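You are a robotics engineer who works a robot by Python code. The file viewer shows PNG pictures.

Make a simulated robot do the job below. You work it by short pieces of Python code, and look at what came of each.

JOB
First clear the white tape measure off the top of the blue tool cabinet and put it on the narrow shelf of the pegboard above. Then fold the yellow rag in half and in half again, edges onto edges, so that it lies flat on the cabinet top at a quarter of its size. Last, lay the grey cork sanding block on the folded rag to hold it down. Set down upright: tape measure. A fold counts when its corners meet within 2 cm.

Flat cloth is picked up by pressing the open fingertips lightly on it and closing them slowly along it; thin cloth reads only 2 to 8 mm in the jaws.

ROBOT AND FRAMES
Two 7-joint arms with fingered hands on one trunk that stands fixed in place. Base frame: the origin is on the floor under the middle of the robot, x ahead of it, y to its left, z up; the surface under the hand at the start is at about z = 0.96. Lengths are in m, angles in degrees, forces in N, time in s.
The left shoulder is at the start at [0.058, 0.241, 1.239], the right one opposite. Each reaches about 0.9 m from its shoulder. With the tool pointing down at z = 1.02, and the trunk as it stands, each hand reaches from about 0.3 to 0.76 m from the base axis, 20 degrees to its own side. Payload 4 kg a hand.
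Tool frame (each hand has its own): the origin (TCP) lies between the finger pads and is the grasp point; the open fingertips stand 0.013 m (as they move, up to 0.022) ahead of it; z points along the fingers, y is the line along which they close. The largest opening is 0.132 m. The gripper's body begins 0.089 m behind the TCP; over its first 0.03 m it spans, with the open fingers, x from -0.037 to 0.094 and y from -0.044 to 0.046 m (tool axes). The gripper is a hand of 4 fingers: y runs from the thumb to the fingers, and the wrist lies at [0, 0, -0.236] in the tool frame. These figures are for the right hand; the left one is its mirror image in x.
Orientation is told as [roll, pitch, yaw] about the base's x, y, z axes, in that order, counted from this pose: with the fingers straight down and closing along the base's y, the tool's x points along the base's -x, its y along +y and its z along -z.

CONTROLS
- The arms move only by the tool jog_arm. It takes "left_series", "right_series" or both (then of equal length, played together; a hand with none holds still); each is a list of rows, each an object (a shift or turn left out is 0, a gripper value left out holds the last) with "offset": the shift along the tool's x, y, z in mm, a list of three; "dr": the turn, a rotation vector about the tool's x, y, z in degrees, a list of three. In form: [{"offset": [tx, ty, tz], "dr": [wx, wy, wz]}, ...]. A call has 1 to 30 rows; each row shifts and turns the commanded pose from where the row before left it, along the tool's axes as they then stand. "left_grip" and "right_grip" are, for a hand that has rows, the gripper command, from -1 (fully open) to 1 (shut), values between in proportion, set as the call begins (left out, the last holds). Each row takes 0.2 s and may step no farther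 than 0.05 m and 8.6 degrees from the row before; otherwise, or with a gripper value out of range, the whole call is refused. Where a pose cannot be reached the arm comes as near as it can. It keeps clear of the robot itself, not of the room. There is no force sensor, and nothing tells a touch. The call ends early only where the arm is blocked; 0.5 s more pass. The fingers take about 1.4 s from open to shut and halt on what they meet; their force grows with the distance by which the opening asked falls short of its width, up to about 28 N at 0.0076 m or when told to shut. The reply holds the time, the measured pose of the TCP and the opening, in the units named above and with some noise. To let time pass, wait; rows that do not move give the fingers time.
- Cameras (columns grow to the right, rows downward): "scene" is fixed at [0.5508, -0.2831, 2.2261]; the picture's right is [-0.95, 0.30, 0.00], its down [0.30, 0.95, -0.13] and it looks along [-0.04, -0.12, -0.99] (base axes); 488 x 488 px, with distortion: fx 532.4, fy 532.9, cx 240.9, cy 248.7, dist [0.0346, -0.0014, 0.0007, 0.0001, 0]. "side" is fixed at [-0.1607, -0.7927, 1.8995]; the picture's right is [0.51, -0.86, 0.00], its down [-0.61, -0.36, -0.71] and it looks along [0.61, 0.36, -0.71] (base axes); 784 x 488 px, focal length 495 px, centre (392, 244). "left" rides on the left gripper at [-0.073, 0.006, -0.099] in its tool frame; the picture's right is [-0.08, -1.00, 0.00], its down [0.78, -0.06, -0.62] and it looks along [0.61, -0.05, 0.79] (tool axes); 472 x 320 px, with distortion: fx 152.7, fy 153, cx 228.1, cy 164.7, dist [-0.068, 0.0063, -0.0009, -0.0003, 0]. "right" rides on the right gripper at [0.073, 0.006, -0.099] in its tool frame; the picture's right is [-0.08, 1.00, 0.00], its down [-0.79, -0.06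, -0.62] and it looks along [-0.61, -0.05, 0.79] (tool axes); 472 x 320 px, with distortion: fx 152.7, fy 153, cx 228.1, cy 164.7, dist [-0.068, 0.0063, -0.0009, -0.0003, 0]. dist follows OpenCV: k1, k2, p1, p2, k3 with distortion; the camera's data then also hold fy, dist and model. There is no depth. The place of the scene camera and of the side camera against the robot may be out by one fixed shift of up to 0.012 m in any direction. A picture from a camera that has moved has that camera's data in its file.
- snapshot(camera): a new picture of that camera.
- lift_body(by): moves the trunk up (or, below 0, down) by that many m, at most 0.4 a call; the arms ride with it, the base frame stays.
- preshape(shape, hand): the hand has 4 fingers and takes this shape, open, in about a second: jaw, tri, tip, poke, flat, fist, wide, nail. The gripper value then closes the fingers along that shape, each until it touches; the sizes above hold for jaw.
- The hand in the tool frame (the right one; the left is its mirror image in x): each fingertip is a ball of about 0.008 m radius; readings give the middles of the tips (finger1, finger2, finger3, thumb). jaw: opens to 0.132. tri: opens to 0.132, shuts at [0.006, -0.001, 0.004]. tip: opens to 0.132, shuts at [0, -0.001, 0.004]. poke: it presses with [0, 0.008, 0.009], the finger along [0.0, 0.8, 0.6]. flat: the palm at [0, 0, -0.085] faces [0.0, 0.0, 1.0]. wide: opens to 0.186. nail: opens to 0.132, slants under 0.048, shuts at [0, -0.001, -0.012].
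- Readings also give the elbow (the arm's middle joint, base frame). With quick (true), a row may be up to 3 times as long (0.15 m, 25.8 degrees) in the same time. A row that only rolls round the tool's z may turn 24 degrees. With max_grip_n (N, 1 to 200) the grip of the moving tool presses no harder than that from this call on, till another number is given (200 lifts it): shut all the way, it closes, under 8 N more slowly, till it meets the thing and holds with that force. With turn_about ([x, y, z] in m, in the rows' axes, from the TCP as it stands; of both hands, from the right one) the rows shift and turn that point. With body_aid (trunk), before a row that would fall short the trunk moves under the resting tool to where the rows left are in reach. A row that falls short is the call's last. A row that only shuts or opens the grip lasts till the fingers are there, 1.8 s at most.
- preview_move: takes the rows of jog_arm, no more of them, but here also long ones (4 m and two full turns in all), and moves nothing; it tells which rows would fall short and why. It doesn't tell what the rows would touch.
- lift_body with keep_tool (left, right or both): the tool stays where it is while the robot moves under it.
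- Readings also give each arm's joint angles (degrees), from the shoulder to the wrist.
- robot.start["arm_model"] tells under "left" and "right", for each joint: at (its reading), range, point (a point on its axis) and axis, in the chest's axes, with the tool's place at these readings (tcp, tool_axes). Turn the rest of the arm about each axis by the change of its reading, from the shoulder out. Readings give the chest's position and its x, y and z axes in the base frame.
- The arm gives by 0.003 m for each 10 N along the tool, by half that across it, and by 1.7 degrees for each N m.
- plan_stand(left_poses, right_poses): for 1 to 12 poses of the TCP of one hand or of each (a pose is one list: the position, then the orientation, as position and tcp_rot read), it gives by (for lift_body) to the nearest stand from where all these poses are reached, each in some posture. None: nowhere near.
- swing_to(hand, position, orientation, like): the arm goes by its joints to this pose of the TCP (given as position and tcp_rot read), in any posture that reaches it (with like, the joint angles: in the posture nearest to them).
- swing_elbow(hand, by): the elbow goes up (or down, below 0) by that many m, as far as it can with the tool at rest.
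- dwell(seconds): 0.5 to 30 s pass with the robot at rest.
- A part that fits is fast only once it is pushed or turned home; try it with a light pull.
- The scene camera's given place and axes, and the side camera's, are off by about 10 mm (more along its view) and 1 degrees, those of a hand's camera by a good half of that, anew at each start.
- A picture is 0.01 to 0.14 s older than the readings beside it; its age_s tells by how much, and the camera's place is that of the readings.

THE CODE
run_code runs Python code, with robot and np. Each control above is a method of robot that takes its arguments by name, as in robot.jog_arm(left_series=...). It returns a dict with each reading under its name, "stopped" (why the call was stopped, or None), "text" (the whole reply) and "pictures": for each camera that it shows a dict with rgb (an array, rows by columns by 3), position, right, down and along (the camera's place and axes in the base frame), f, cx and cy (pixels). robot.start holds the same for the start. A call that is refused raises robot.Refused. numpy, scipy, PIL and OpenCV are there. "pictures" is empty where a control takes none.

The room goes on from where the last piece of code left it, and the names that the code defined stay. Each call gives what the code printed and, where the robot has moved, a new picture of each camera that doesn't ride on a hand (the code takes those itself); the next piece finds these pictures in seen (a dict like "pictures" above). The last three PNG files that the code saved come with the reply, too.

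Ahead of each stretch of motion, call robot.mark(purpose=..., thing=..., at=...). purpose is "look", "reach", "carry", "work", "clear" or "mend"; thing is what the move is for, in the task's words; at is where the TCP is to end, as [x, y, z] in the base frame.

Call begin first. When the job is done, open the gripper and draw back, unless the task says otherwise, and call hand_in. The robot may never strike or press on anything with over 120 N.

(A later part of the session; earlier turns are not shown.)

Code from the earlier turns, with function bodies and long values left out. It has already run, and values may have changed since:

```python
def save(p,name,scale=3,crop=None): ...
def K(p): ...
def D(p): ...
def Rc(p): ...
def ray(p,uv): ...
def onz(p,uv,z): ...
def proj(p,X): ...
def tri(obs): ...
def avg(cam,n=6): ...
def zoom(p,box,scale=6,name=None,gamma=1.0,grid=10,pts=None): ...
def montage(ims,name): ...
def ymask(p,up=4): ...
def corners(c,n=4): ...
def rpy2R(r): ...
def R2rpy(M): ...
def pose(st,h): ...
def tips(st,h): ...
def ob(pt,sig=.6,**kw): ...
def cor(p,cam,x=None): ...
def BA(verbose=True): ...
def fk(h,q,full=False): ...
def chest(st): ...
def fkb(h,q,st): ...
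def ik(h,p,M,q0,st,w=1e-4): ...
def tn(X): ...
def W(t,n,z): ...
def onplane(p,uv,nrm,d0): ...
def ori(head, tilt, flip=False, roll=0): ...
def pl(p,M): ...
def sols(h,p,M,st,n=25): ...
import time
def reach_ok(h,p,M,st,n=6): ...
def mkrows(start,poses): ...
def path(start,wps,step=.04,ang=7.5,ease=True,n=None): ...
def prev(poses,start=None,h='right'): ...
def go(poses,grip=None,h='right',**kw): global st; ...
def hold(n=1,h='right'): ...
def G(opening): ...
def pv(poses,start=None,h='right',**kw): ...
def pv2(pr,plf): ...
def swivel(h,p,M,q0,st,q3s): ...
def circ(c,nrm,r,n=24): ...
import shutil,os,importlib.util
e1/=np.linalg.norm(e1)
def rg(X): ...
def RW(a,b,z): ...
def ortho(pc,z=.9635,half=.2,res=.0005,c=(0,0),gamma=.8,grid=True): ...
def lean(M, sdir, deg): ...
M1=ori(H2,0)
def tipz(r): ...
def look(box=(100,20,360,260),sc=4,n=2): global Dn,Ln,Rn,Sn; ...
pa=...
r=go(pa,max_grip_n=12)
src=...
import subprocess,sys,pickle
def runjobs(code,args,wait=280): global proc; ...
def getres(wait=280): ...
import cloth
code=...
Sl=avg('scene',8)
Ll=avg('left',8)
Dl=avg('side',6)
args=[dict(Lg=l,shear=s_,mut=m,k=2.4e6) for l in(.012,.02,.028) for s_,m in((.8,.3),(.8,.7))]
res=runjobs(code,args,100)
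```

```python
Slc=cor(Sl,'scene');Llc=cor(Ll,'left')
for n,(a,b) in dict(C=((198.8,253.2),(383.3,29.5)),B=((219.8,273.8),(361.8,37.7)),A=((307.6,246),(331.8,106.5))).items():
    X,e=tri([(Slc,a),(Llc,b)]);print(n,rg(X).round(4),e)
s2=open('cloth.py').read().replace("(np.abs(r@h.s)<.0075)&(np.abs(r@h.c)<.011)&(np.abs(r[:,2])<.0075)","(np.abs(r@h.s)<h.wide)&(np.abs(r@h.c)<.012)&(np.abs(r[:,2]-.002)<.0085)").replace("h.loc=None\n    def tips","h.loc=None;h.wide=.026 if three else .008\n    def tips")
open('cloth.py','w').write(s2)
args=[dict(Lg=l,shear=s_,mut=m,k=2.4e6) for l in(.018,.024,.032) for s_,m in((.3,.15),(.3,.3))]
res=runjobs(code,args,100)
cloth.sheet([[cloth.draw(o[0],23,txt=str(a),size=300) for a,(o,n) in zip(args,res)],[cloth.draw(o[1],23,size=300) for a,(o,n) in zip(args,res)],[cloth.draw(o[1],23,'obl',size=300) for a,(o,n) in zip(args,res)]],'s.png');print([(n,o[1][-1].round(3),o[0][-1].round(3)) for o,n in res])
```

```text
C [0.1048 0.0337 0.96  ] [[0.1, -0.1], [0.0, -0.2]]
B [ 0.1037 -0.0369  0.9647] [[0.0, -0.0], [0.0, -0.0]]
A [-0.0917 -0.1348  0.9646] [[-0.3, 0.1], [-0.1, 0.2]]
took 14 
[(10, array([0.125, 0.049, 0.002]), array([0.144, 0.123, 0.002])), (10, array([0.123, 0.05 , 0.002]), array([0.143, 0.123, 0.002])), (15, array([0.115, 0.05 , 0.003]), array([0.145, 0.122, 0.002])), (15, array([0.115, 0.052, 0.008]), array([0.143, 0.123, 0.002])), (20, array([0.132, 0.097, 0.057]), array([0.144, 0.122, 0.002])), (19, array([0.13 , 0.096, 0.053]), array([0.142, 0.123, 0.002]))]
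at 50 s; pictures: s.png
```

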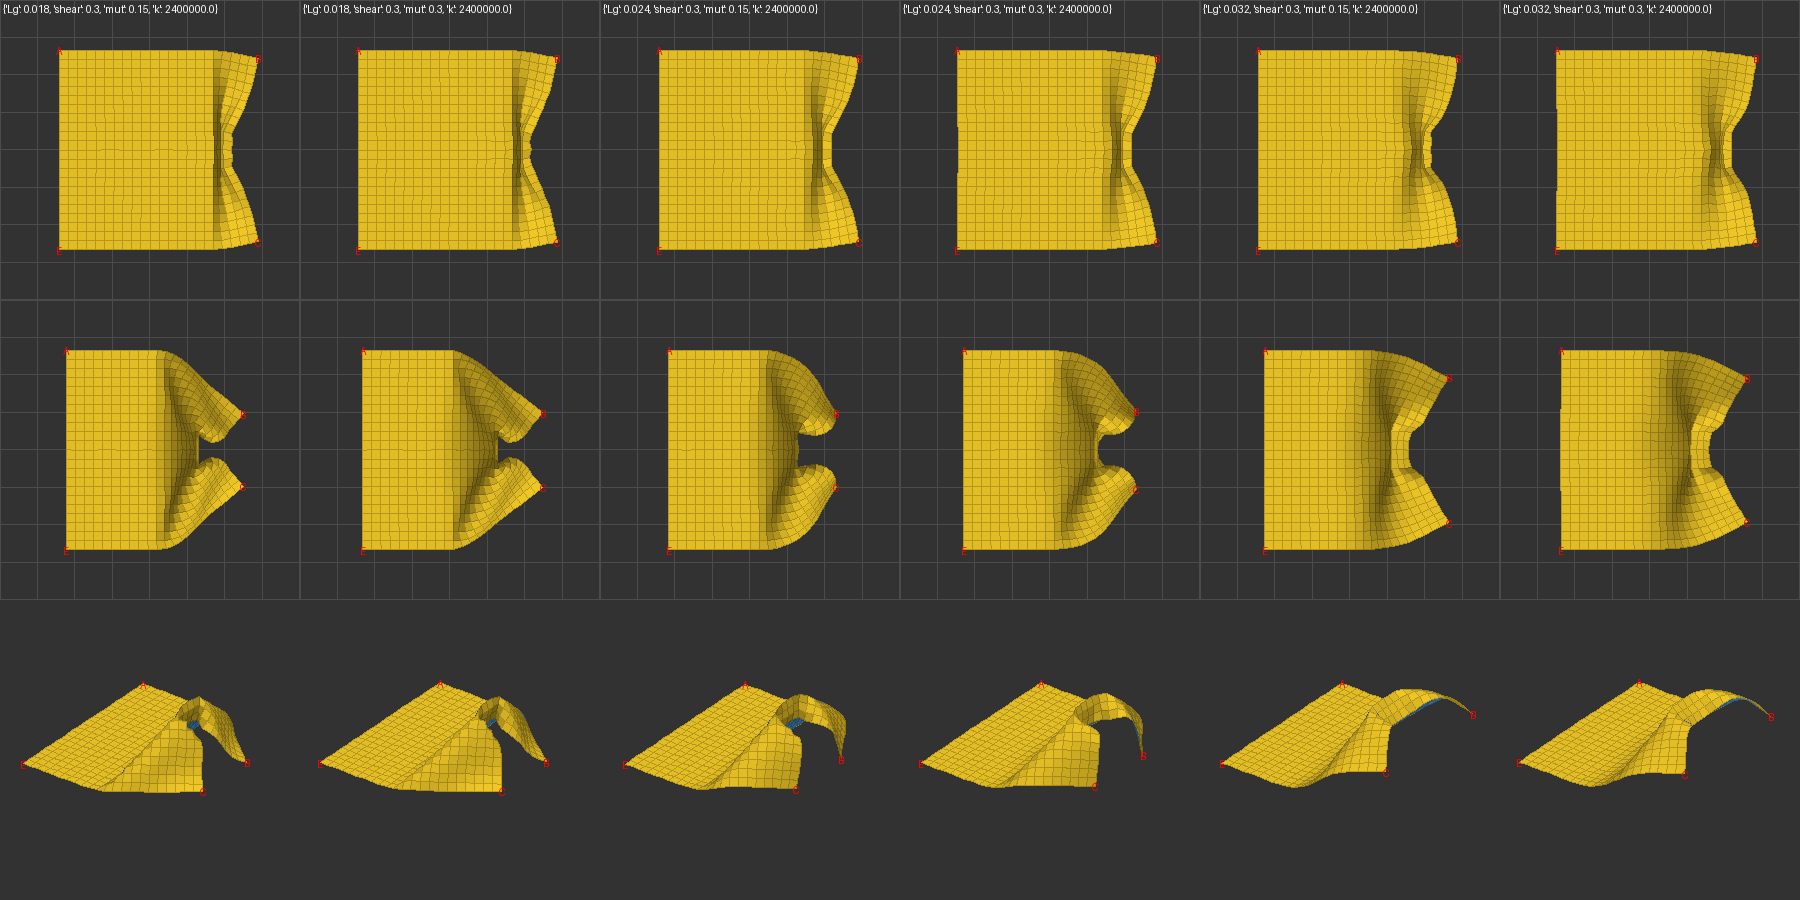

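```python
code='''
def start(kw):
    cl=Cloth(**kw);cl.x[:,0]-=.004;h=Hand(cl,(.090,0,0),(1,0));h.pinch(.067)
    h.move([((.089,0,.028),ln((-1,0),4)),((.079,0,.058),ln((-1,0),19)),((.062,0,.088),ln((-1,0),35))],1.2);h.move([(h.p,h.R.as_rotvec())],.3)
    return cl,h
def job(a):
    kw,wps=a;cl,h=start(kw);out=[cl.x.copy()]
    W=[((x,0,z),ln((-1,0),l)) for x,z,l in wps];m=len(W)//2
    h.move(W[:m],.8);out.append(cl.x.copy());h.move(W[m:],.8);h.move([(h.p,h.R.as_rotvec())],.3);out.append(cl.x.copy())
    h.release(.045,(-.05,0,.03));out.append(cl.x.copy())
    return out
'''
w1=[(.04,.093,50),(.01,.092,65),(-.035,.07,70),(-.055,.045,70)]
w2=[(.04,.093,40),(.01,.092,45),(-.035,.065,45),(-.058,.022,45)]
args=[(dict(Lg=l,shear=.3,mut=.25,muc=.4,k=2.4e6),w) for l in(.016,.02,.024) for w in(w1,w2)]
res=runjobs(code,args,200)
def show(res,labels,views,size=300,name='s.png'):
    cloth.sheet([[cloth.draw(o[i],int(round(len(o[i])**.5)),v,size=size,txt=str(l)) for o,l in zip(res,labels)] for i,v in views],name)
show(res,[(a[0]['Lg'],a[1][-1]) for a in args],[(0,'top'),(1,'obl'),(2,'obl'),(2,'top'),(3,'top')])
```

```text
took 39
at 50 s; pictures: s.png
```

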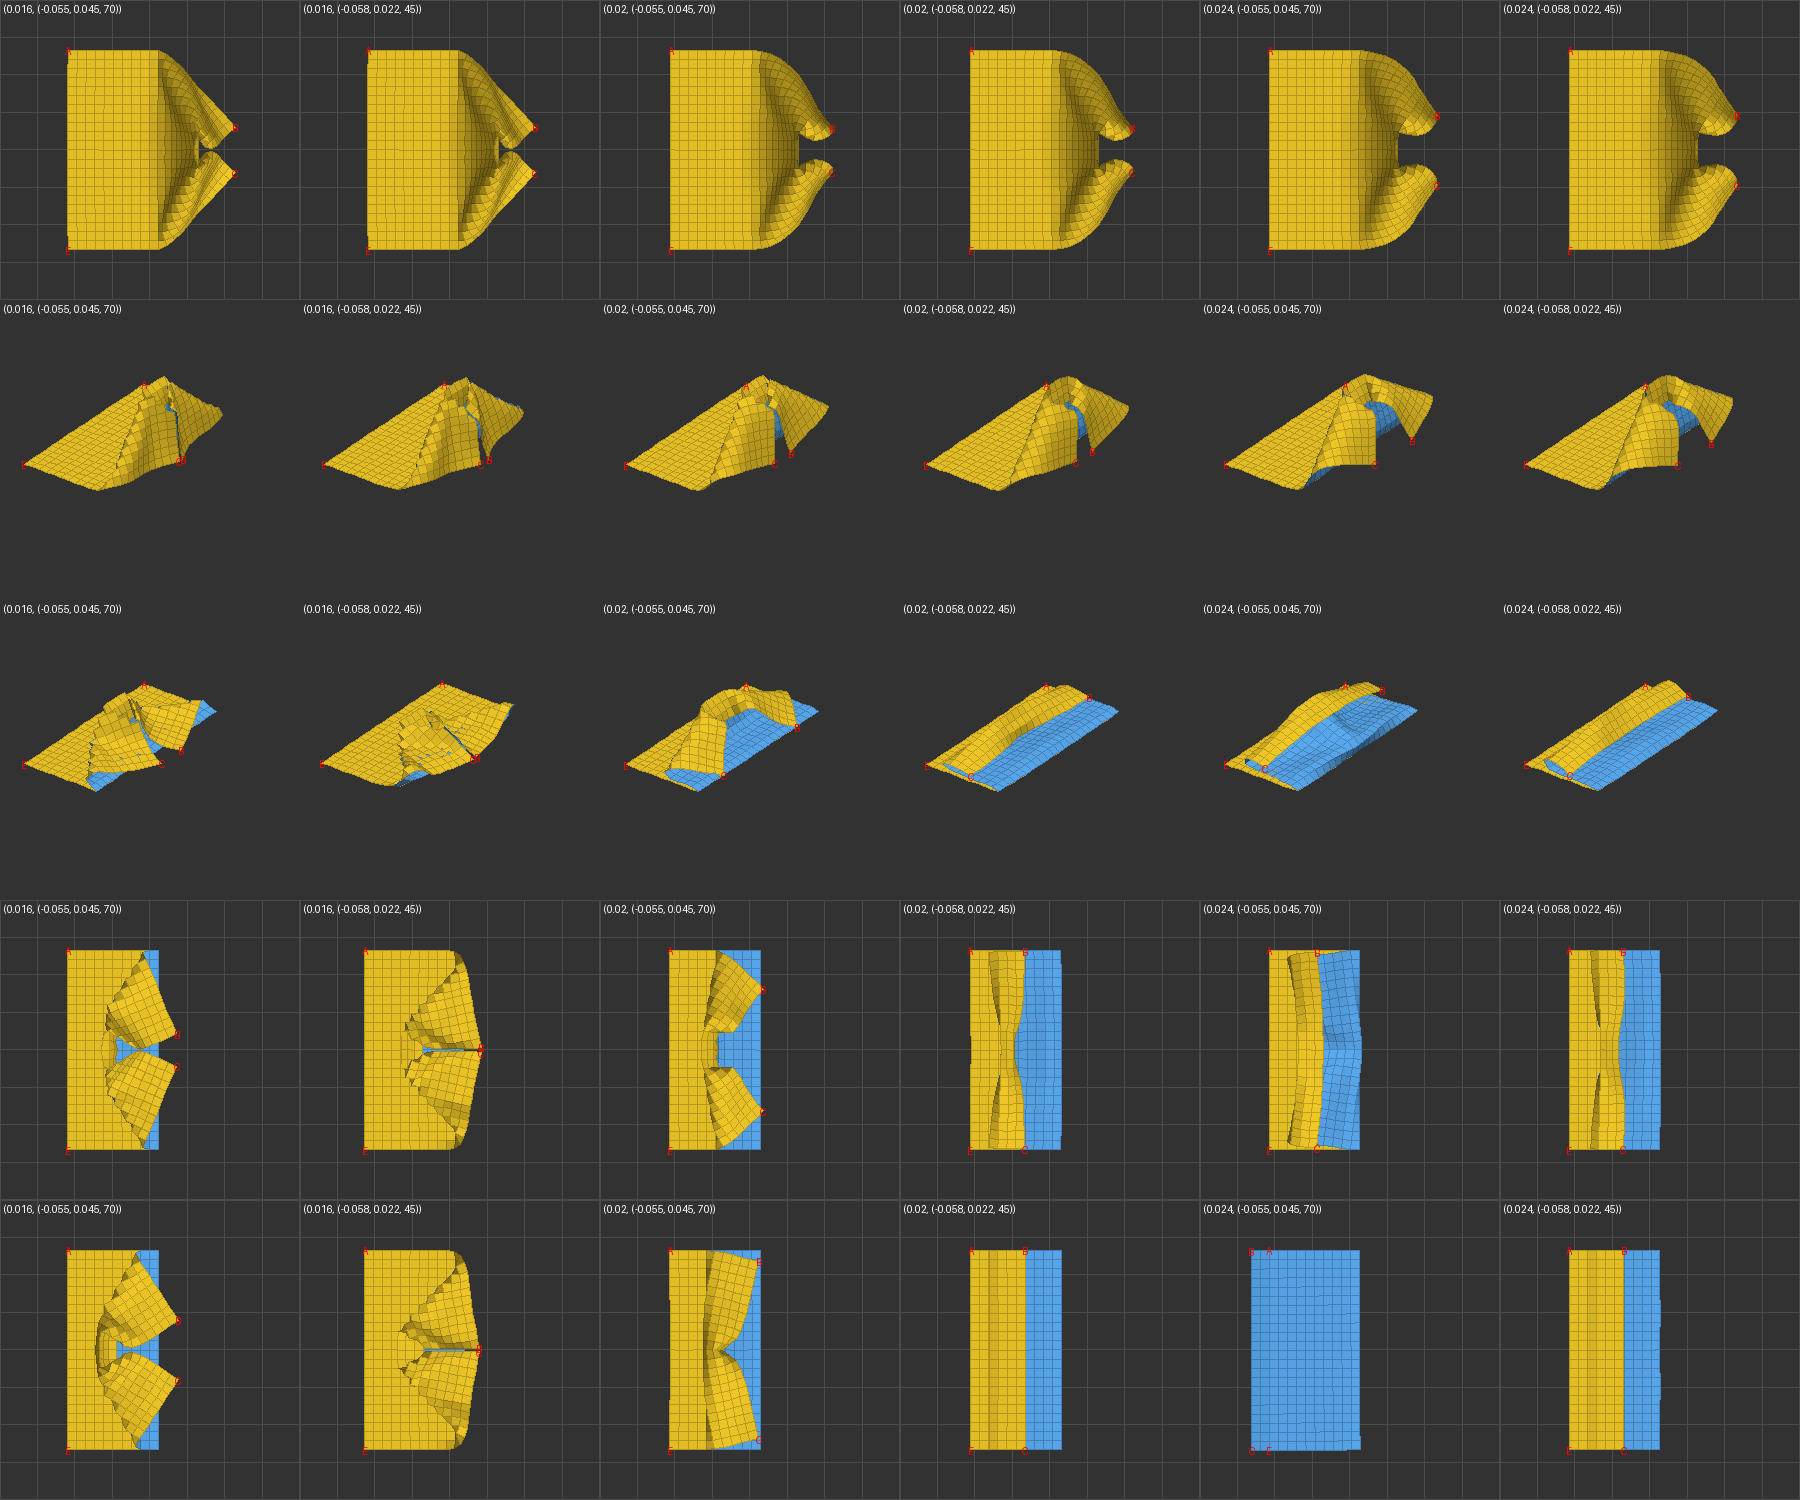

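```python
for n,o in dict(B=[(Slc,(227.5,313.3)),(Llc,(335.8,27))],C=[(Slc,(161.7,238.6)),(Llc,(417.3,2)),(cor(Dl,'side'),(461,266.5))]).items():
    X,e=tri(o);print(n,rg(X).round(4),e)
s2=open('cloth.py').read()
s2=s2.replace("k=2e6,th=.004):","k=2e6,th=.004,diag='both',comp=0):").replace("        e=np.r_[e,d];m=len(e)","""        if diag!='both':
            nq=(N-1)**2;ii,jj=np.divmod(np.arange(nq),N-1);pick=np.zeros(nq,bool) if diag=='one' else (ii+jj)%2==1
            d=np.where(pick[:,None],d[nq:],d[:nq]);comp=1
        e=np.r_[e,d];m=len(e)""").replace("np.zeros(m-s.ns)]","np.full(m-s.ns,-1.*comp)]")
s2=s2.replace("""        i=np.nonzero((np.abs(r@h.s)<h.wide)&(np.abs(r@h.c)<.012)&(np.abs(r[:,2]-.002)<.0085))[0]
        cl.att=np.eye(len(cl.x))[i];h.loc=r[i];h.held=i""","""        a=np.arange(-cl.L/2,cl.L/2+1e-6,cl.L/76);U=np.stack(np.meshgrid(a,a,indexing='ij'),-1).reshape(-1,2);U=U[np.min([np.hypot(*(U-u).T) for u in uv],0)<.04]
        Wt=cl.wts(U);F=Wt@cl.x-h.p;sel=[]
        for q in h.tips(.006):
            d=np.linalg.norm(F-q+.003*Z,axis=1);ok=d<.009
            for k in range(layers):
                if not ok.any(): break
                i=np.nonzero(ok)[0];i=i[np.argmin(d[i])];sel.append(i);ok&=np.hypot(*(U-U[i]).T)>.03
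        cl.att=Wt[sel];h.loc=F[sel];h.held=U[sel]""")
open('cloth.py','w').write(s2)
code='''
def job(kw):
    cl=Cloth(**kw);cl.x[:,0]-=.004;h=Hand(cl,(.090,0,0),(1,0));h.pinch(.067);out=[cl.x.copy()]
    h.move([((.089,0,.028),ln((-1,0),4)),((.079,0,.055),ln((-1,0),19)),((.062,0,.081),ln((-1,0),35))],1.2);h.move([(h.p,h.R.as_rotvec())],.4);out.append(cl.x.copy())
    return out
'''
args=[dict(N=n,Lg=l,shear=s_,diag=d,comp=c,mut=.4,k=1e6) for n,l,s_,d,c in[(9,.012,1,'one',1),(9,.012,1,'alt',1),(9,.012,.05,'both',1),(13,.012,1,'one',1),(13,.012,1,'alt',1),(13,.012,.05,'both',1),(17,.012,.1,'both',1),(17,.016,.5,'alt',1)]]
res=runjobs(code,args,100)
show(res,[tuple(a.values())[:4] for a in args],[(0,'top'),(1,'top'),(1,'obl')],size=240)
print([(o[1][-1].round(3),o[0][-1].round(3)) for o in res])
```

```text
B [ 0.156  -0.1157  0.9619] [[-0.3, 0.2], [-0.0, 0.3]]
C [0.1444 0.1203 0.9665] [[-0.3, -0.2], [0.3, -0.2], [-0.5, 0.2]]
took 13 
[(array([0.102, 0.096, 0.021]), array([0.141, 0.124, 0.002])), (array([0.116, 0.096, 0.037]), array([0.145, 0.122, 0.002])), (array([0.07 , 0.13 , 0.061]), array([0.132, 0.127, 0.002])), (array([0.091, 0.078, 0.002]), array([0.135, 0.12 , 0.002])), (array([0.048, 0.093, 0.018]), array([0.129, 0.116, 0.002])), (array([0.094, 0.09 , 0.002]), array([0.116, 0.132, 0.002])), (array([0.118, 0.061, 0.002]), array([0.116, 0.132, 0.002])), (array([0.132, 0.068, 0.002]), array([0.127, 0.121, 0.002]))]
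at 50 s; pictures: s.png
```

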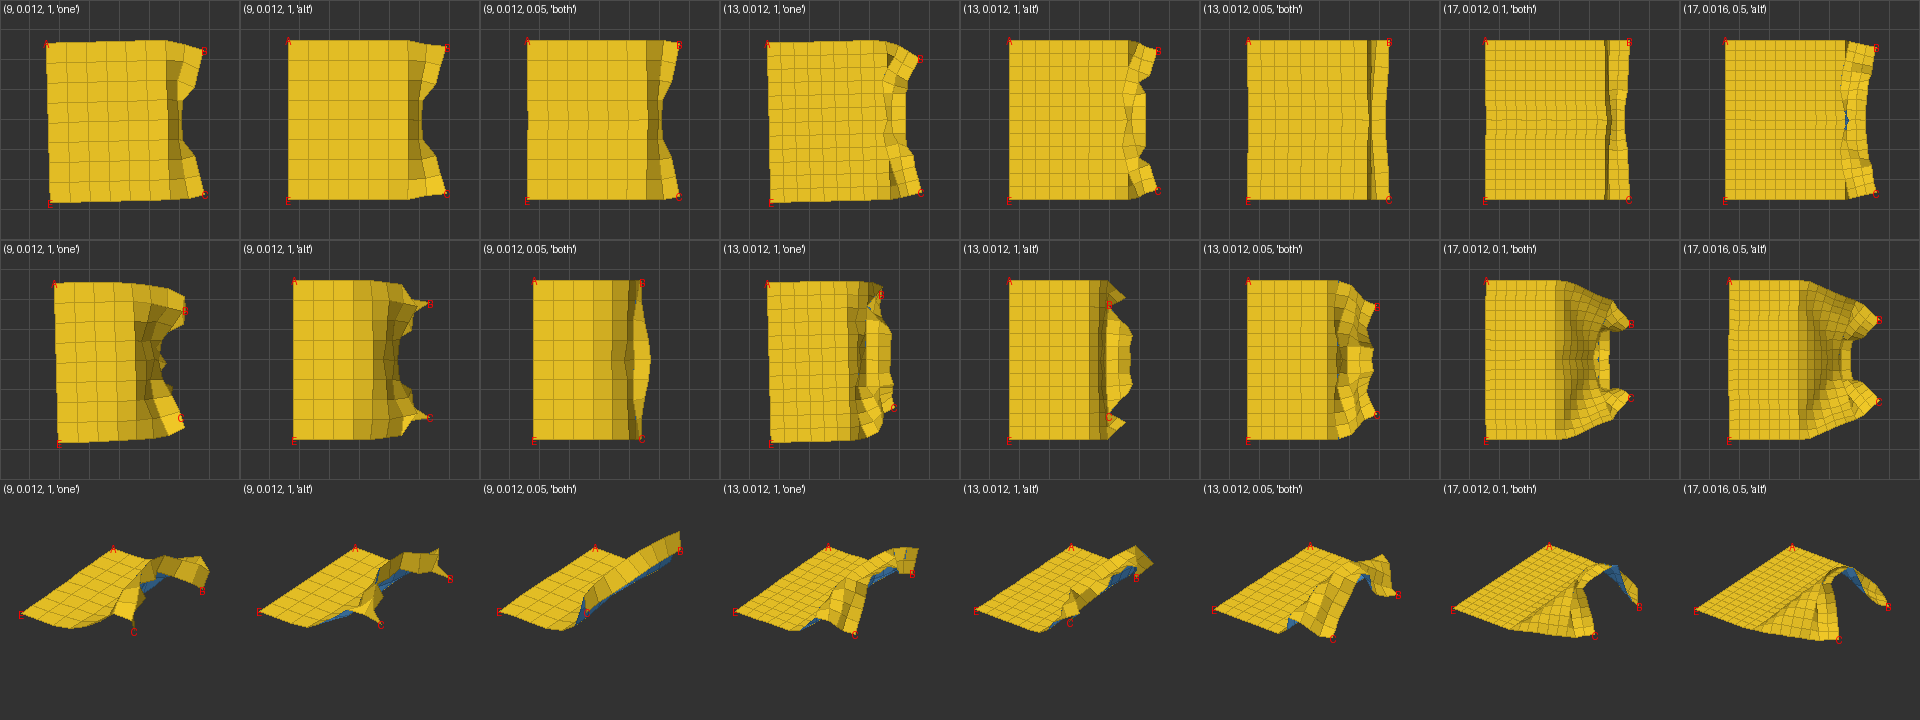

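```python
s2=open('cloth.py').read()
s2=s2.replace("s.K=((a.T@a+b.T@b+2*c.T@c)*9.81*Lg**3/h**4).tocsr()","s.kb=9.81*Lg**3/h**4;s.K=(2*c.T@c*s.kb).tocsr();s.B=sp.vstack([a,b]).tocsr();s.BT=s.B.T.tocsr();s.bs=np.ones(s.B.shape[0]);s.nl=nl")
s2=s2.replace("comp=0):","comp=0,nl=1):")
s2=s2.replace("        f[:,2]-=9.81","""        b=s.B@x
        if s.it%3==1:
            th=2*np.arcsin(np.clip(np.sqrt(np.einsum('ij,ij->i',b,b))/(2*s.h),1e-4,.97));s.bs=s.kb*(th/np.sin(th))**s.nl
        f-=s.BT@(b*s.bs[:,None]);f[:,2]-=9.81""")
s2+='''
def unit(v): v=np.array(v,float);return v/np.linalg.norm(v)
def cornerdirs(cl,k):
    i,j=[(0,0),(-1,0),(-1,-1),(0,-1)][k];G=cl.x.reshape(cl.N,cl.N,3);di=3 if i==0 else -3;dj=3 if j==0 else -3
    return G[i,j].copy(),G[i+di,j]-G[i,j],G[i,j+dj]-G[i,j]
def start(kw):
    cl=Cloth(**kw);cl.x[:,0]-=.004;h=Hand(cl,(.090,0,0),(1,0));h.pinch(.067)
    h.move([((.089,0,.028),ln((-1,0),4)),((.079,0,.056),ln((-1,0),19)),((.062,0,.084),ln((-1,0),35))],1.2);h.move([(h.p,h.R.as_rotvec())],.3)
    return cl,h
'''
open('cloth.py','w').write(s2)
code='''
def job(a):
    kw,wps=a;cl,h=start(kw);out=[cl.x.copy()]
    W=[((x,0,z),ln((-1,0),l)) for x,z,l in wps];m=len(W)//2
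    h.move(W[:m],.8);out.append(cl.x.copy());h.move(W[m:],.8);h.move([(h.p,h.R.as_rotvec())],.3);out.append(cl.x.copy())
    h.release(.045,(-.05,0,.03) if wps[-1][2]>10 else (0,0,.05));out.append(cl.x.copy())
    return out
'''
w3=[(.085,.07,20),(.105,.05,8),(.12,.03,0),(.125,.014,0)]
args=[(dict(Lg=l,shear=.3,mut=.3,muc=.5,k=2.4e6),w) for l in(.012,.016,.02) for w in(w1,w2,w3)]
res=runjobs(code,args,200)
show(res,[(a[0]['Lg'],a[1][-1]) for a in args],[(0,'top'),(2,'obl'),(2,'top'),(3,'top')],size=220)
```

```text
took 65
at 50 s; pictures: s.png
```

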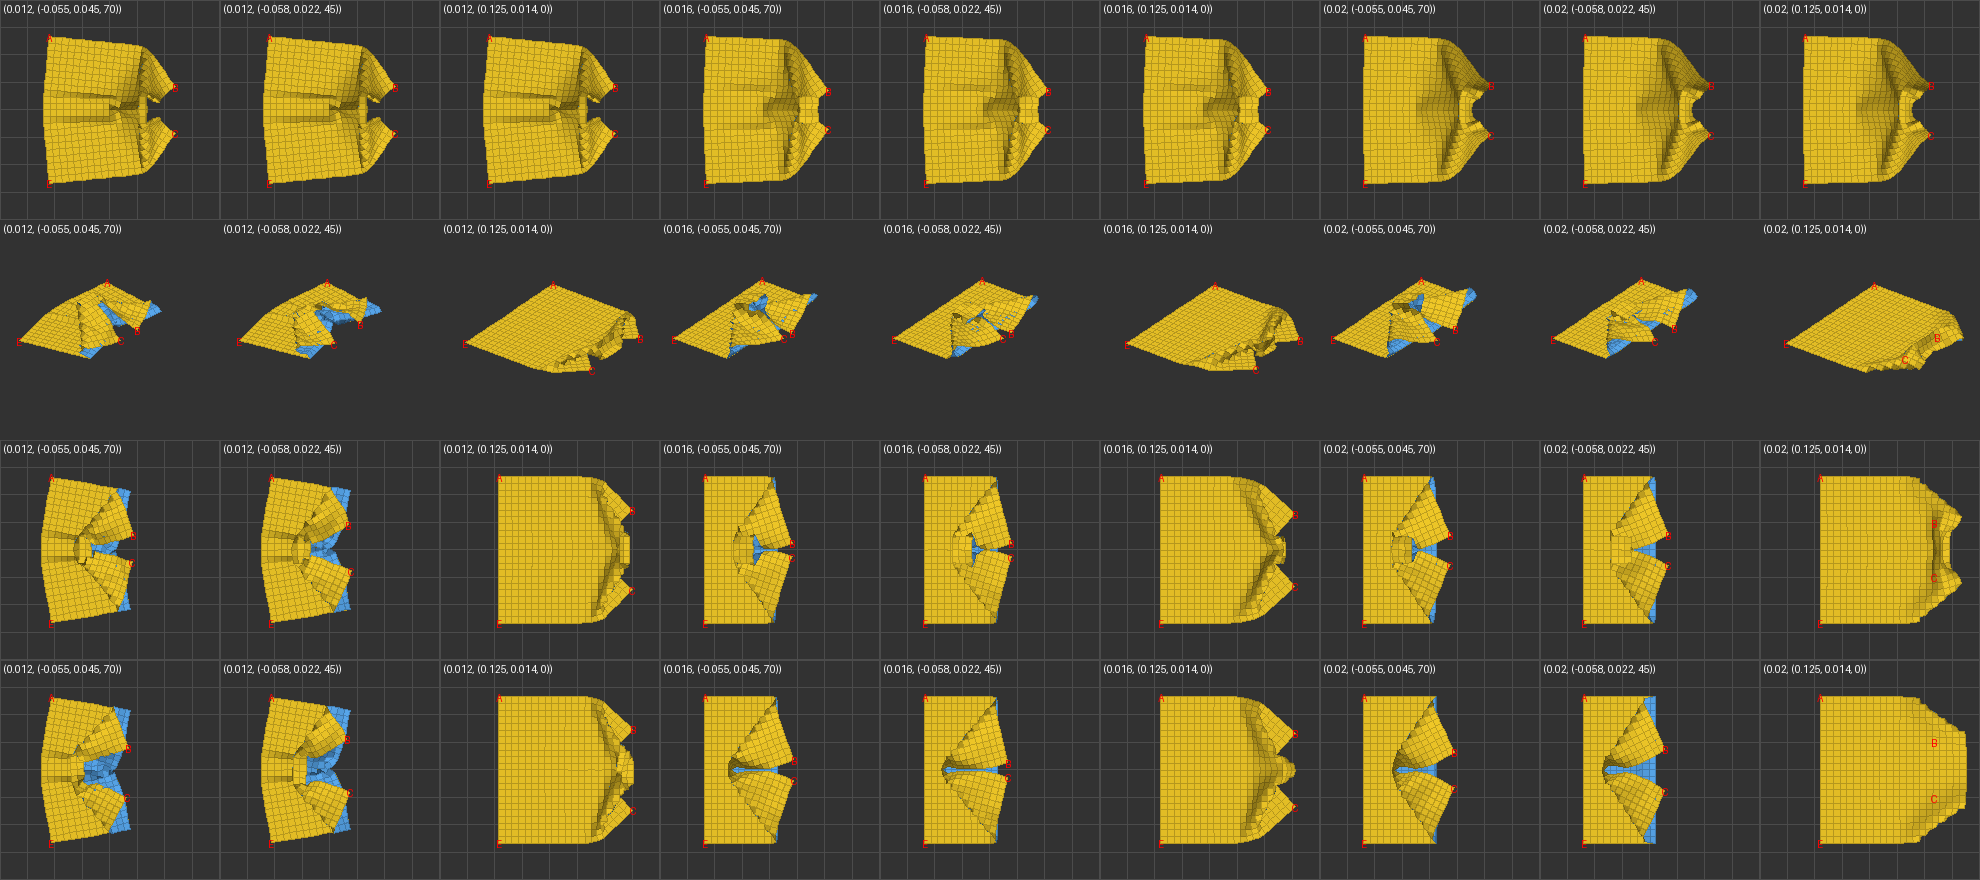

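```python
s2=open('cloth.py').read()
s2=s2.replace("        s.Ld=","""        # curvature along each spring, to shorten its chord
        ij=np.stack(np.divmod(e,N),-1);dd=ij[:,1]-ij[:,0];pm=ij[:,0]-dd;pp=ij[:,1]+dd;okm=((pm>=0)&(pm<N)).all(1);okp=((pp>=0)&(pp<N)).all(1)
        im=np.where(okm,pm[:,0]*N+pm[:,1],0);ip=np.where(okp,pp[:,0]*N+pp[:,1],0);wm=okm*.5;wp=okp*.5
        s.Cv=sp.csr_matrix((np.r_[wm,-2*wm+wp,wm-2*wp,wp],(np.tile(np.arange(m),4),np.r_[im,e[:,0],e[:,1],ip])),(m,n));s.l00=s.l0.copy();s.cs=cs
        s.Ld=""",1)
s2=s2.replace("nl=1):","nl=1,cs=.15):")
s2=s2.replace("f=-(s.ET@(d*(s.k*np.maximum(l-s.l0,s.lo)/l)[:,None]))","ex=l-s.l00;f=-(s.ET@(d*(s.k*(np.maximum(ex,0)+s.cs*np.minimum(l-s.l0,0))/l)[:,None]))")
s2=s2.replace("        s.it+=1\n","""        if s.it%6==0:
            cv=s.Cv@x;s.l0=s.l00*(1-np.minimum(np.einsum('ij,ij->i',cv,cv)/s.l00**2,2.)/9)
        s.it+=1
""")
open('cloth.py','w').write(s2)
args=[(dict(Lg=l,shear=.3,mut=.3,muc=.5,k=1.2e6,cs=.2),w) for l in(.012,.016,.02) for w in(w1,w2,w3)]
res=runjobs(code,args,200)
show(res,[(a[0]['Lg'],a[1][-1]) for a in args],[(0,'top'),(2,'obl'),(2,'top'),(3,'top')],size=220)
```

```text
took 60
at 50 s; pictures: s.png
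```

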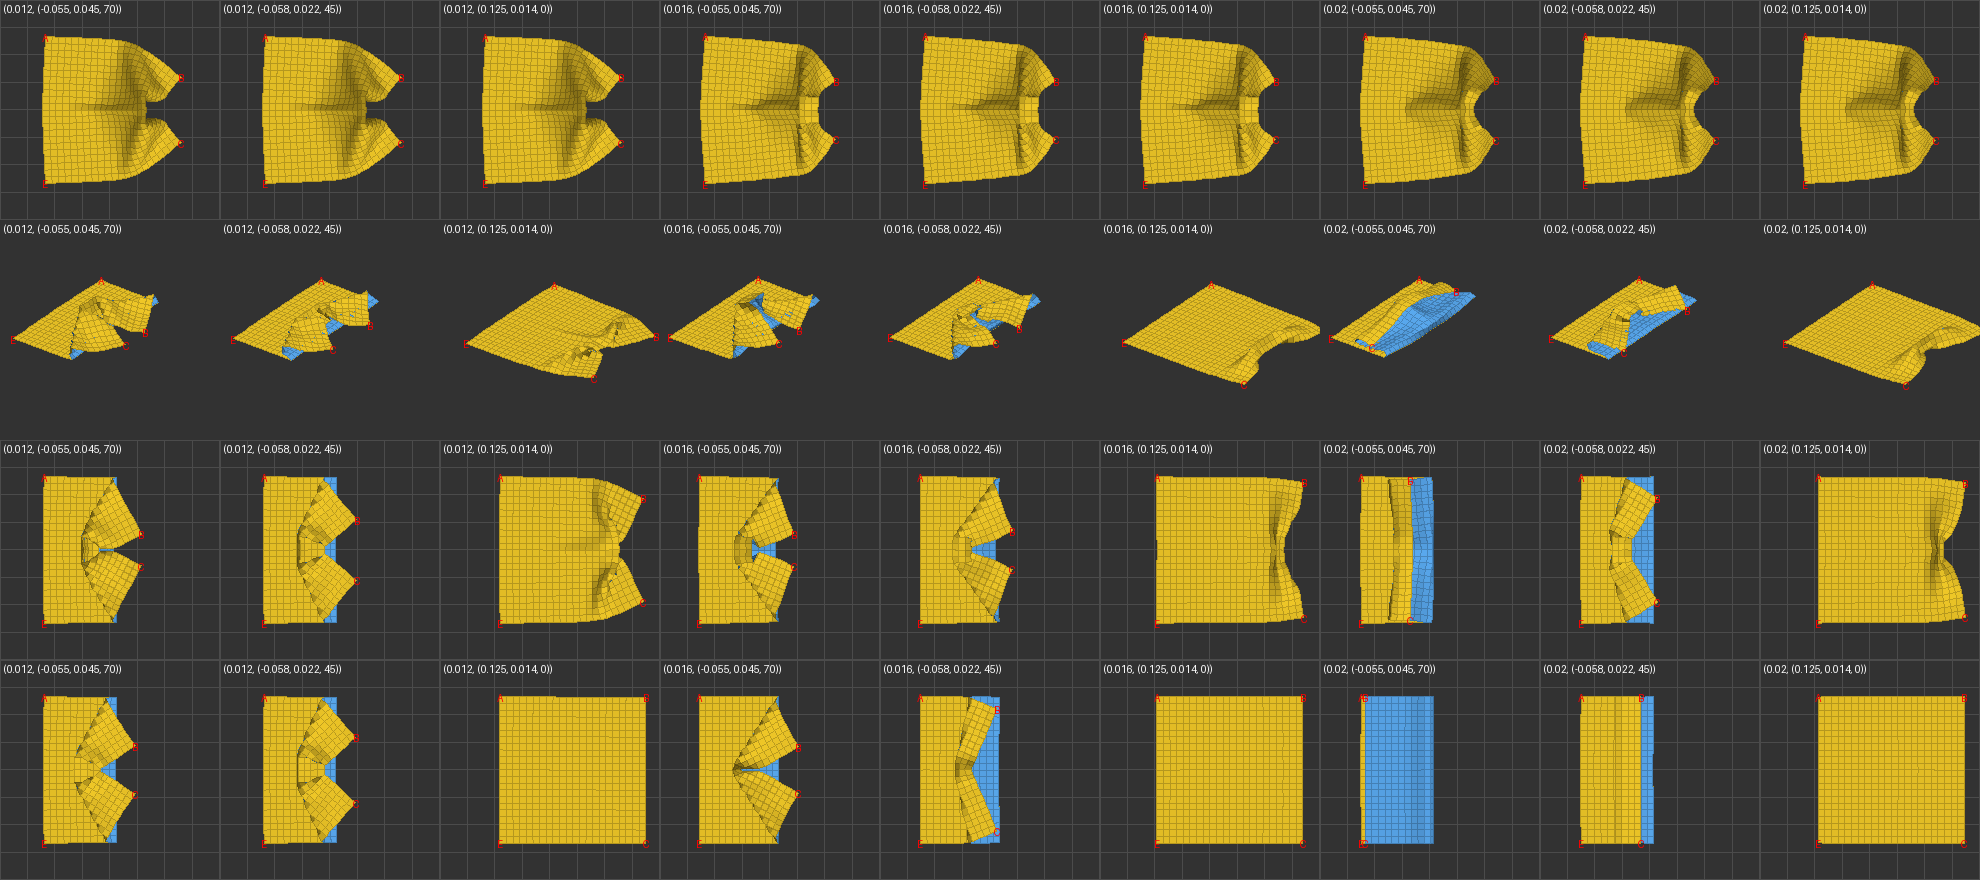

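```python
s2=open('cloth.py').read()
s2+='''
def flat2(v): v=np.array([v[0],v[1],0.]);return v/np.linalg.norm(v)
def carry(cl,k,kt,mode='along',g0=.05,H=.09,lean=45,yaw=0,over=0,out=None,layers=1,zend=.022,bow=0,T=1.8,ldir=None,tgt=None):
    c,a,b=cornerdirs(cl,k);m=flat2(flat2(a)+flat2(b));t,ta,tb=cornerdirs(cl,kt);mt=flat2(flat2(ta)+flat2(tb))
    if tgt is not None: t,mt=np.array(tgt[0]),flat2(tgt[1])
    if mode=='along': h=Hand(cl,c+(.007+g0/2)*m,-m,False);dh=.007+g0-.012
    else: h=Hand(cl,c+(g0/2+.005)*m,np.cross(Z,m),False);dh=g0/2+.005
    h.pinch(g0,g1=.018+.008*layers,T=.4,layers=layers)
    p0=h.p.copy();p1=t+dh*mt;dv=flat2(p1-p0);p1=p1+over*dv;p1[2]=zend;sd=np.cross(Z,dv)
    ld=dv if ldir is None else ldir
    W=[(p0+(p1-p0)*(1-np.cos(u*np.pi))/2+H*np.sin(u*np.pi)*Z+bow*np.sin(u*np.pi)*sd,ln(ld,lean*u,yaw*u)) for u in np.linspace(0,1,9)[1:]]
    h.move(W,T);h.move([(h.p,h.R.as_rotvec())],.2)
    if out is not None: out.append(cl.x.copy())
    h.release(.04,flat2(ld)*.04+.035*Z,.4)
    if out is not None: out.append(cl.x.copy())
    return h
'''
open('cloth.py','w').write(s2)
code='''
def job(a):
    kw,o=a;cl=Cloth(**kw);cl.x[:,0]+=.025;out=[]
    carry(cl,1,0,out=out,**o)
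    carry(cl,2,3,out=out,**o)
    return out
'''
base=dict(shear=.3,mut=.3,muc=.5,k=1.2e6,cs=.2)
args=[(dict(Lg=l,**base),o) for l in(.012,.016,.02) for o in(dict(mode='along'),dict(mode='across',g0=.044))]
res=runjobs(code,args,200)
show(res,[(a[0]['Lg'],a[1]) for a in args],[(0,'top'),(1,'top'),(2,'top'),(3,'top')],size=300)
```

```text
took 57
at 50 s; pictures: s.png
```

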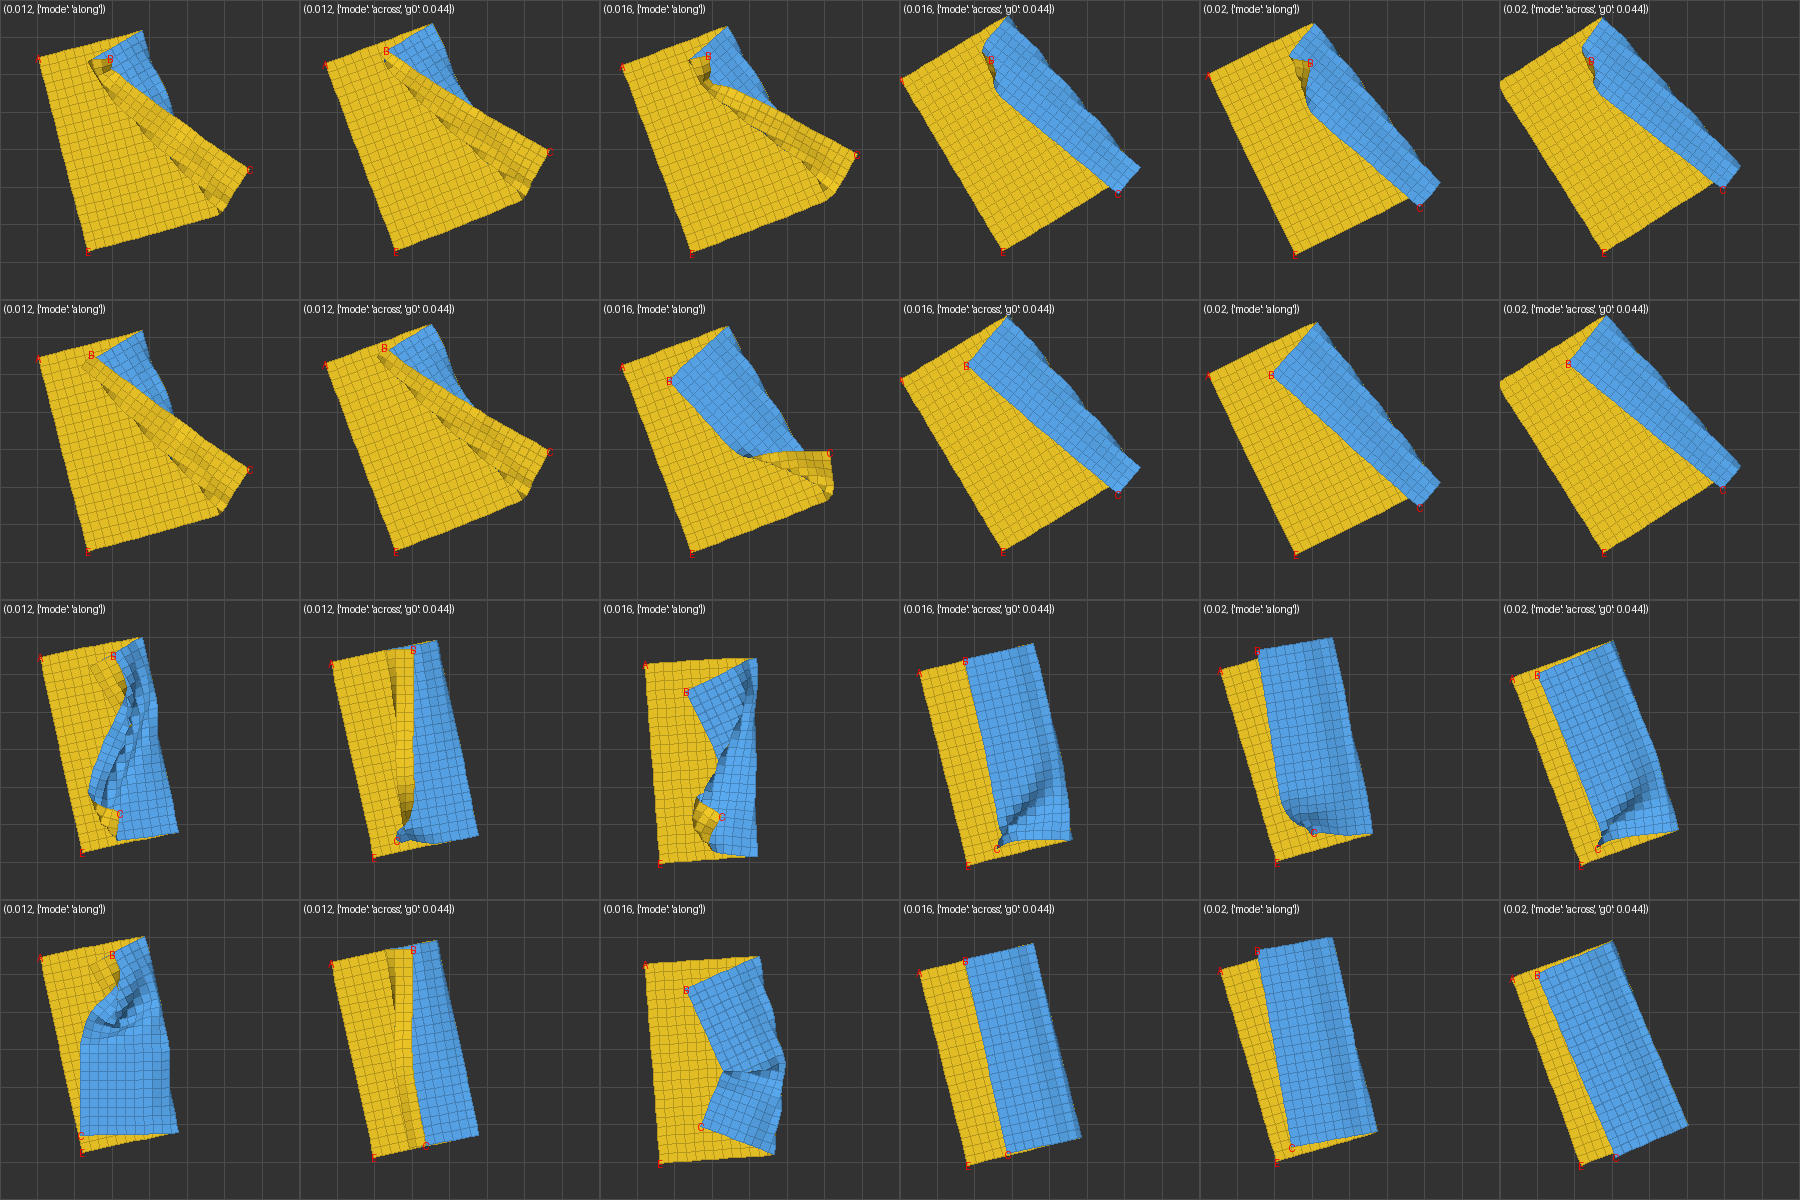

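```python
def stand(h,ps):
    r=robot.plan_stand(**{h+'_poses':[pl(p,M) for p,M in ps]});return r.get('by')
t0=time.time()
for tilt in(0,25,45):
    print('tilt',tilt)
    for n_ in(.53,.62,.71,.80):
        row=[]
        for t_ in(-.05,.05,.15,.25,.35):
            p=W(t_,n_,.978);hd_=np.degrees(np.arctan2(p[1]-.241,p[0]-.15))
            row.append(stand('left',[(p,ori(hd_,tilt))]))
        print(n_,row)
print(time.time()-t0)
```

```text
tilt 0
0.53 [None, None, None, None, None]
0.62 [None, None, None, None, None]
0.71 [None, None, None, None, None]
0.8 [None, None, None, None, None]
tilt 25
0.53 [None, None, -0.2, -0.2, -0.2]
0.62 [None, None, None, None, -0.2]
0.71 [None, None, None, None, None]
0.8 [None, None, None, None, None]
tilt 45
0.53 [None, None, 0.0, 0.0, 0.0]
0.62 [None, None, None, -0.2, -0.2]
0.71 [None, None, None, None, None]
0.8 [None, None, None, None, None]
8.320346593856812
at 50 s; pictures: scene, side
```

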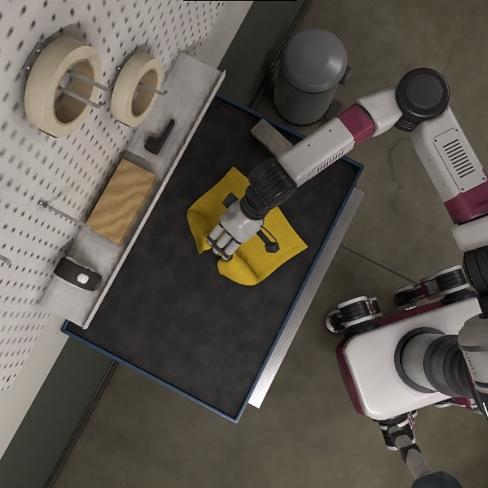

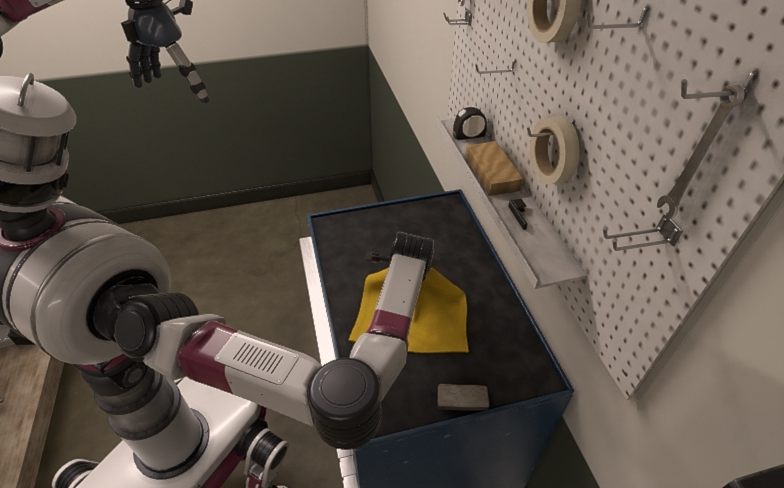

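```python
code='''
def X(wps,sd=(-1,0)): return [((x,0,z),ln(sd,l)) for x,z,l in wps]
def job(a):
    kw,mode=a;out=[]
    if mode=='under':
        cl,h=start(kw)
        h.move(X([(.03,.15,30),(-.02,.2,20),(-.08,.215,15)]),1.2);h.move(X([(-.08,.215,15)]),.3);out.append(cl.x.copy())
        h.move(X([(-.12,.19,20),(-.17,.14,25),(-.205,.095,25)]),1.2);out.append(cl.x.copy())
        h.move(X([(-.17,.075,10),(-.13,.05,0),(-.105,.022,0)]),1.0);h.release(.05,(0,0,.05));out.append(cl.x.copy())
    if mode=='lean':
        cl,h=start(kw)
        h.move(X([(.045,.10,65),(.015,.10,90)]),.8);out.append(cl.x.copy())
        h.move(X([(-.03,.085,90),(-.055,.06,90)]),.8);h.move(X([(-.055,.06,90)]),.3);out.append(cl.x.copy())
        h.release(.03,(-.06,0,.01));out.append(cl.x.copy())
    if mode=='ii':
        cl=Cloth(**kw);cl.x[:,0]+=.02;h=Hand(cl,(.141,0,0),(0,1),False);h.pinch(.05,T=.4)
        h.move(X([(.02+.12*np.cos(t),.012+.115*np.sin(t),t/np.pi*80) for t in np.linspace(0,np.pi/2,5)[1:]]),1);out.append(cl.x.copy())
        h.move(X([(.02+.12*np.cos(t),.03+.097*np.sin(t),t/np.pi*80) for t in np.linspace(np.pi/2,np.pi,5)[1:]]),1);out.append(cl.x.copy())
        h.release(.05,(-.05,0,.02));out.append(cl.x.copy())
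    if mode=='centre':
        cl=Cloth(**kw);h=Hand(cl,(0,0,0),(1,0));h.pinch(.09)
        h.move(X([(0,.14,0)]),1);out.append(cl.x.copy())
        h.move(X([(.04,.1,20),(.1,.04,40),(.14,.025,45)],(1,0)),1);out.append(cl.x.copy())
        h.release(.05,(.04,0,.03));out.append(cl.x.copy())
    return out
'''
args=[(dict(Lg=l,**base),m) for m in('under','lean','ii','centre') for l in(.014,.019)]
res=runjobs(code,args,250)
def cenx(res): return [[x-np.r_[(x[:,:2].max(0)+x[:,:2].min(0))/2,0] for x in o] for o in res]
show(cenx(res),[(a[0]['Lg'],a[1]) for a in args],[(0,'top'),(0,'obl'),(1,'top'),(1,'obl'),(2,'top')],size=245)
```

```text
took 62
at 50 s; pictures: s.png
```

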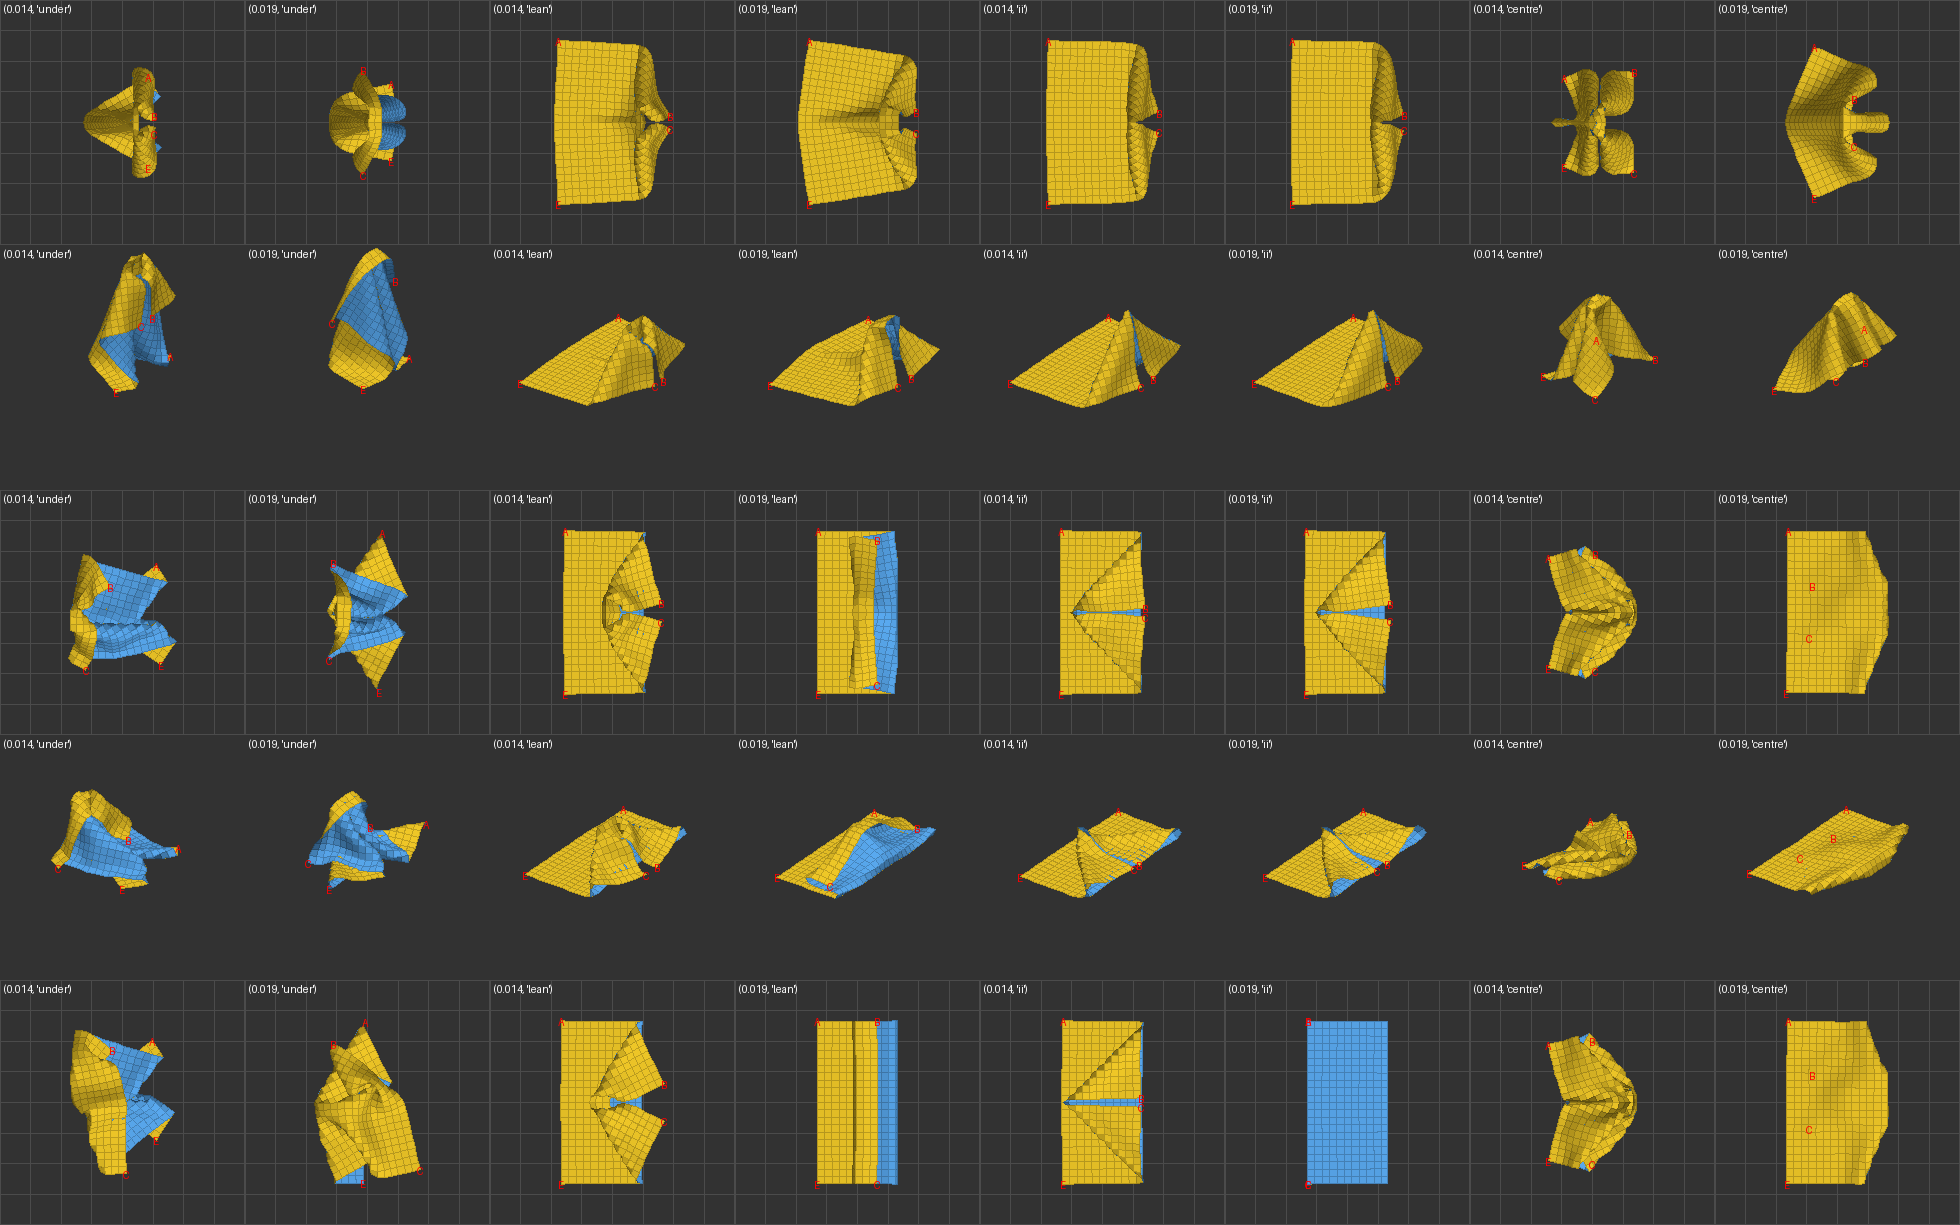

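```python
code='''
def X(wps,sd=(-1,0)): return [((x,0,z),ln(sd,l)) for x,z,l in wps]
def job(a):
    kw,o=a;out=[]
    cl,h=start(kw)
    h.move(X([(.04,.093,50),(.01,.092,60),(-.035,.07,60),(-.058,.035,60)]),1.5);h.move(X([(-.058,.035,60)]),.2)
    h.release(.04,(-.05,0,.03),.4);out.append(cl.x.copy())
    try:
        carry(cl,1,0,out=out,**o);carry(cl,2,3,out=out,**o)
    except Exception as e: print(e);out+=[cl.x.copy()]*4
    return out
'''
args=[(dict(base,Lg=l,mut=m),o) for l,m in((.010,.5),(.013,.3),(.016,.3),(.016,.6)) for o in(dict(mode='along',H=.07,g0=.045),dict(mode='across',g0=.044,H=.07))]
res=runjobs(code,args,280)
show(cenx(res),[(a[0]['Lg'],a[0]['mut'],a[1]['mode']) for a in args],[(i,'top') for i in range(5)],size=245)
```

```text
took 153
at 50 s; pictures: s.png
```

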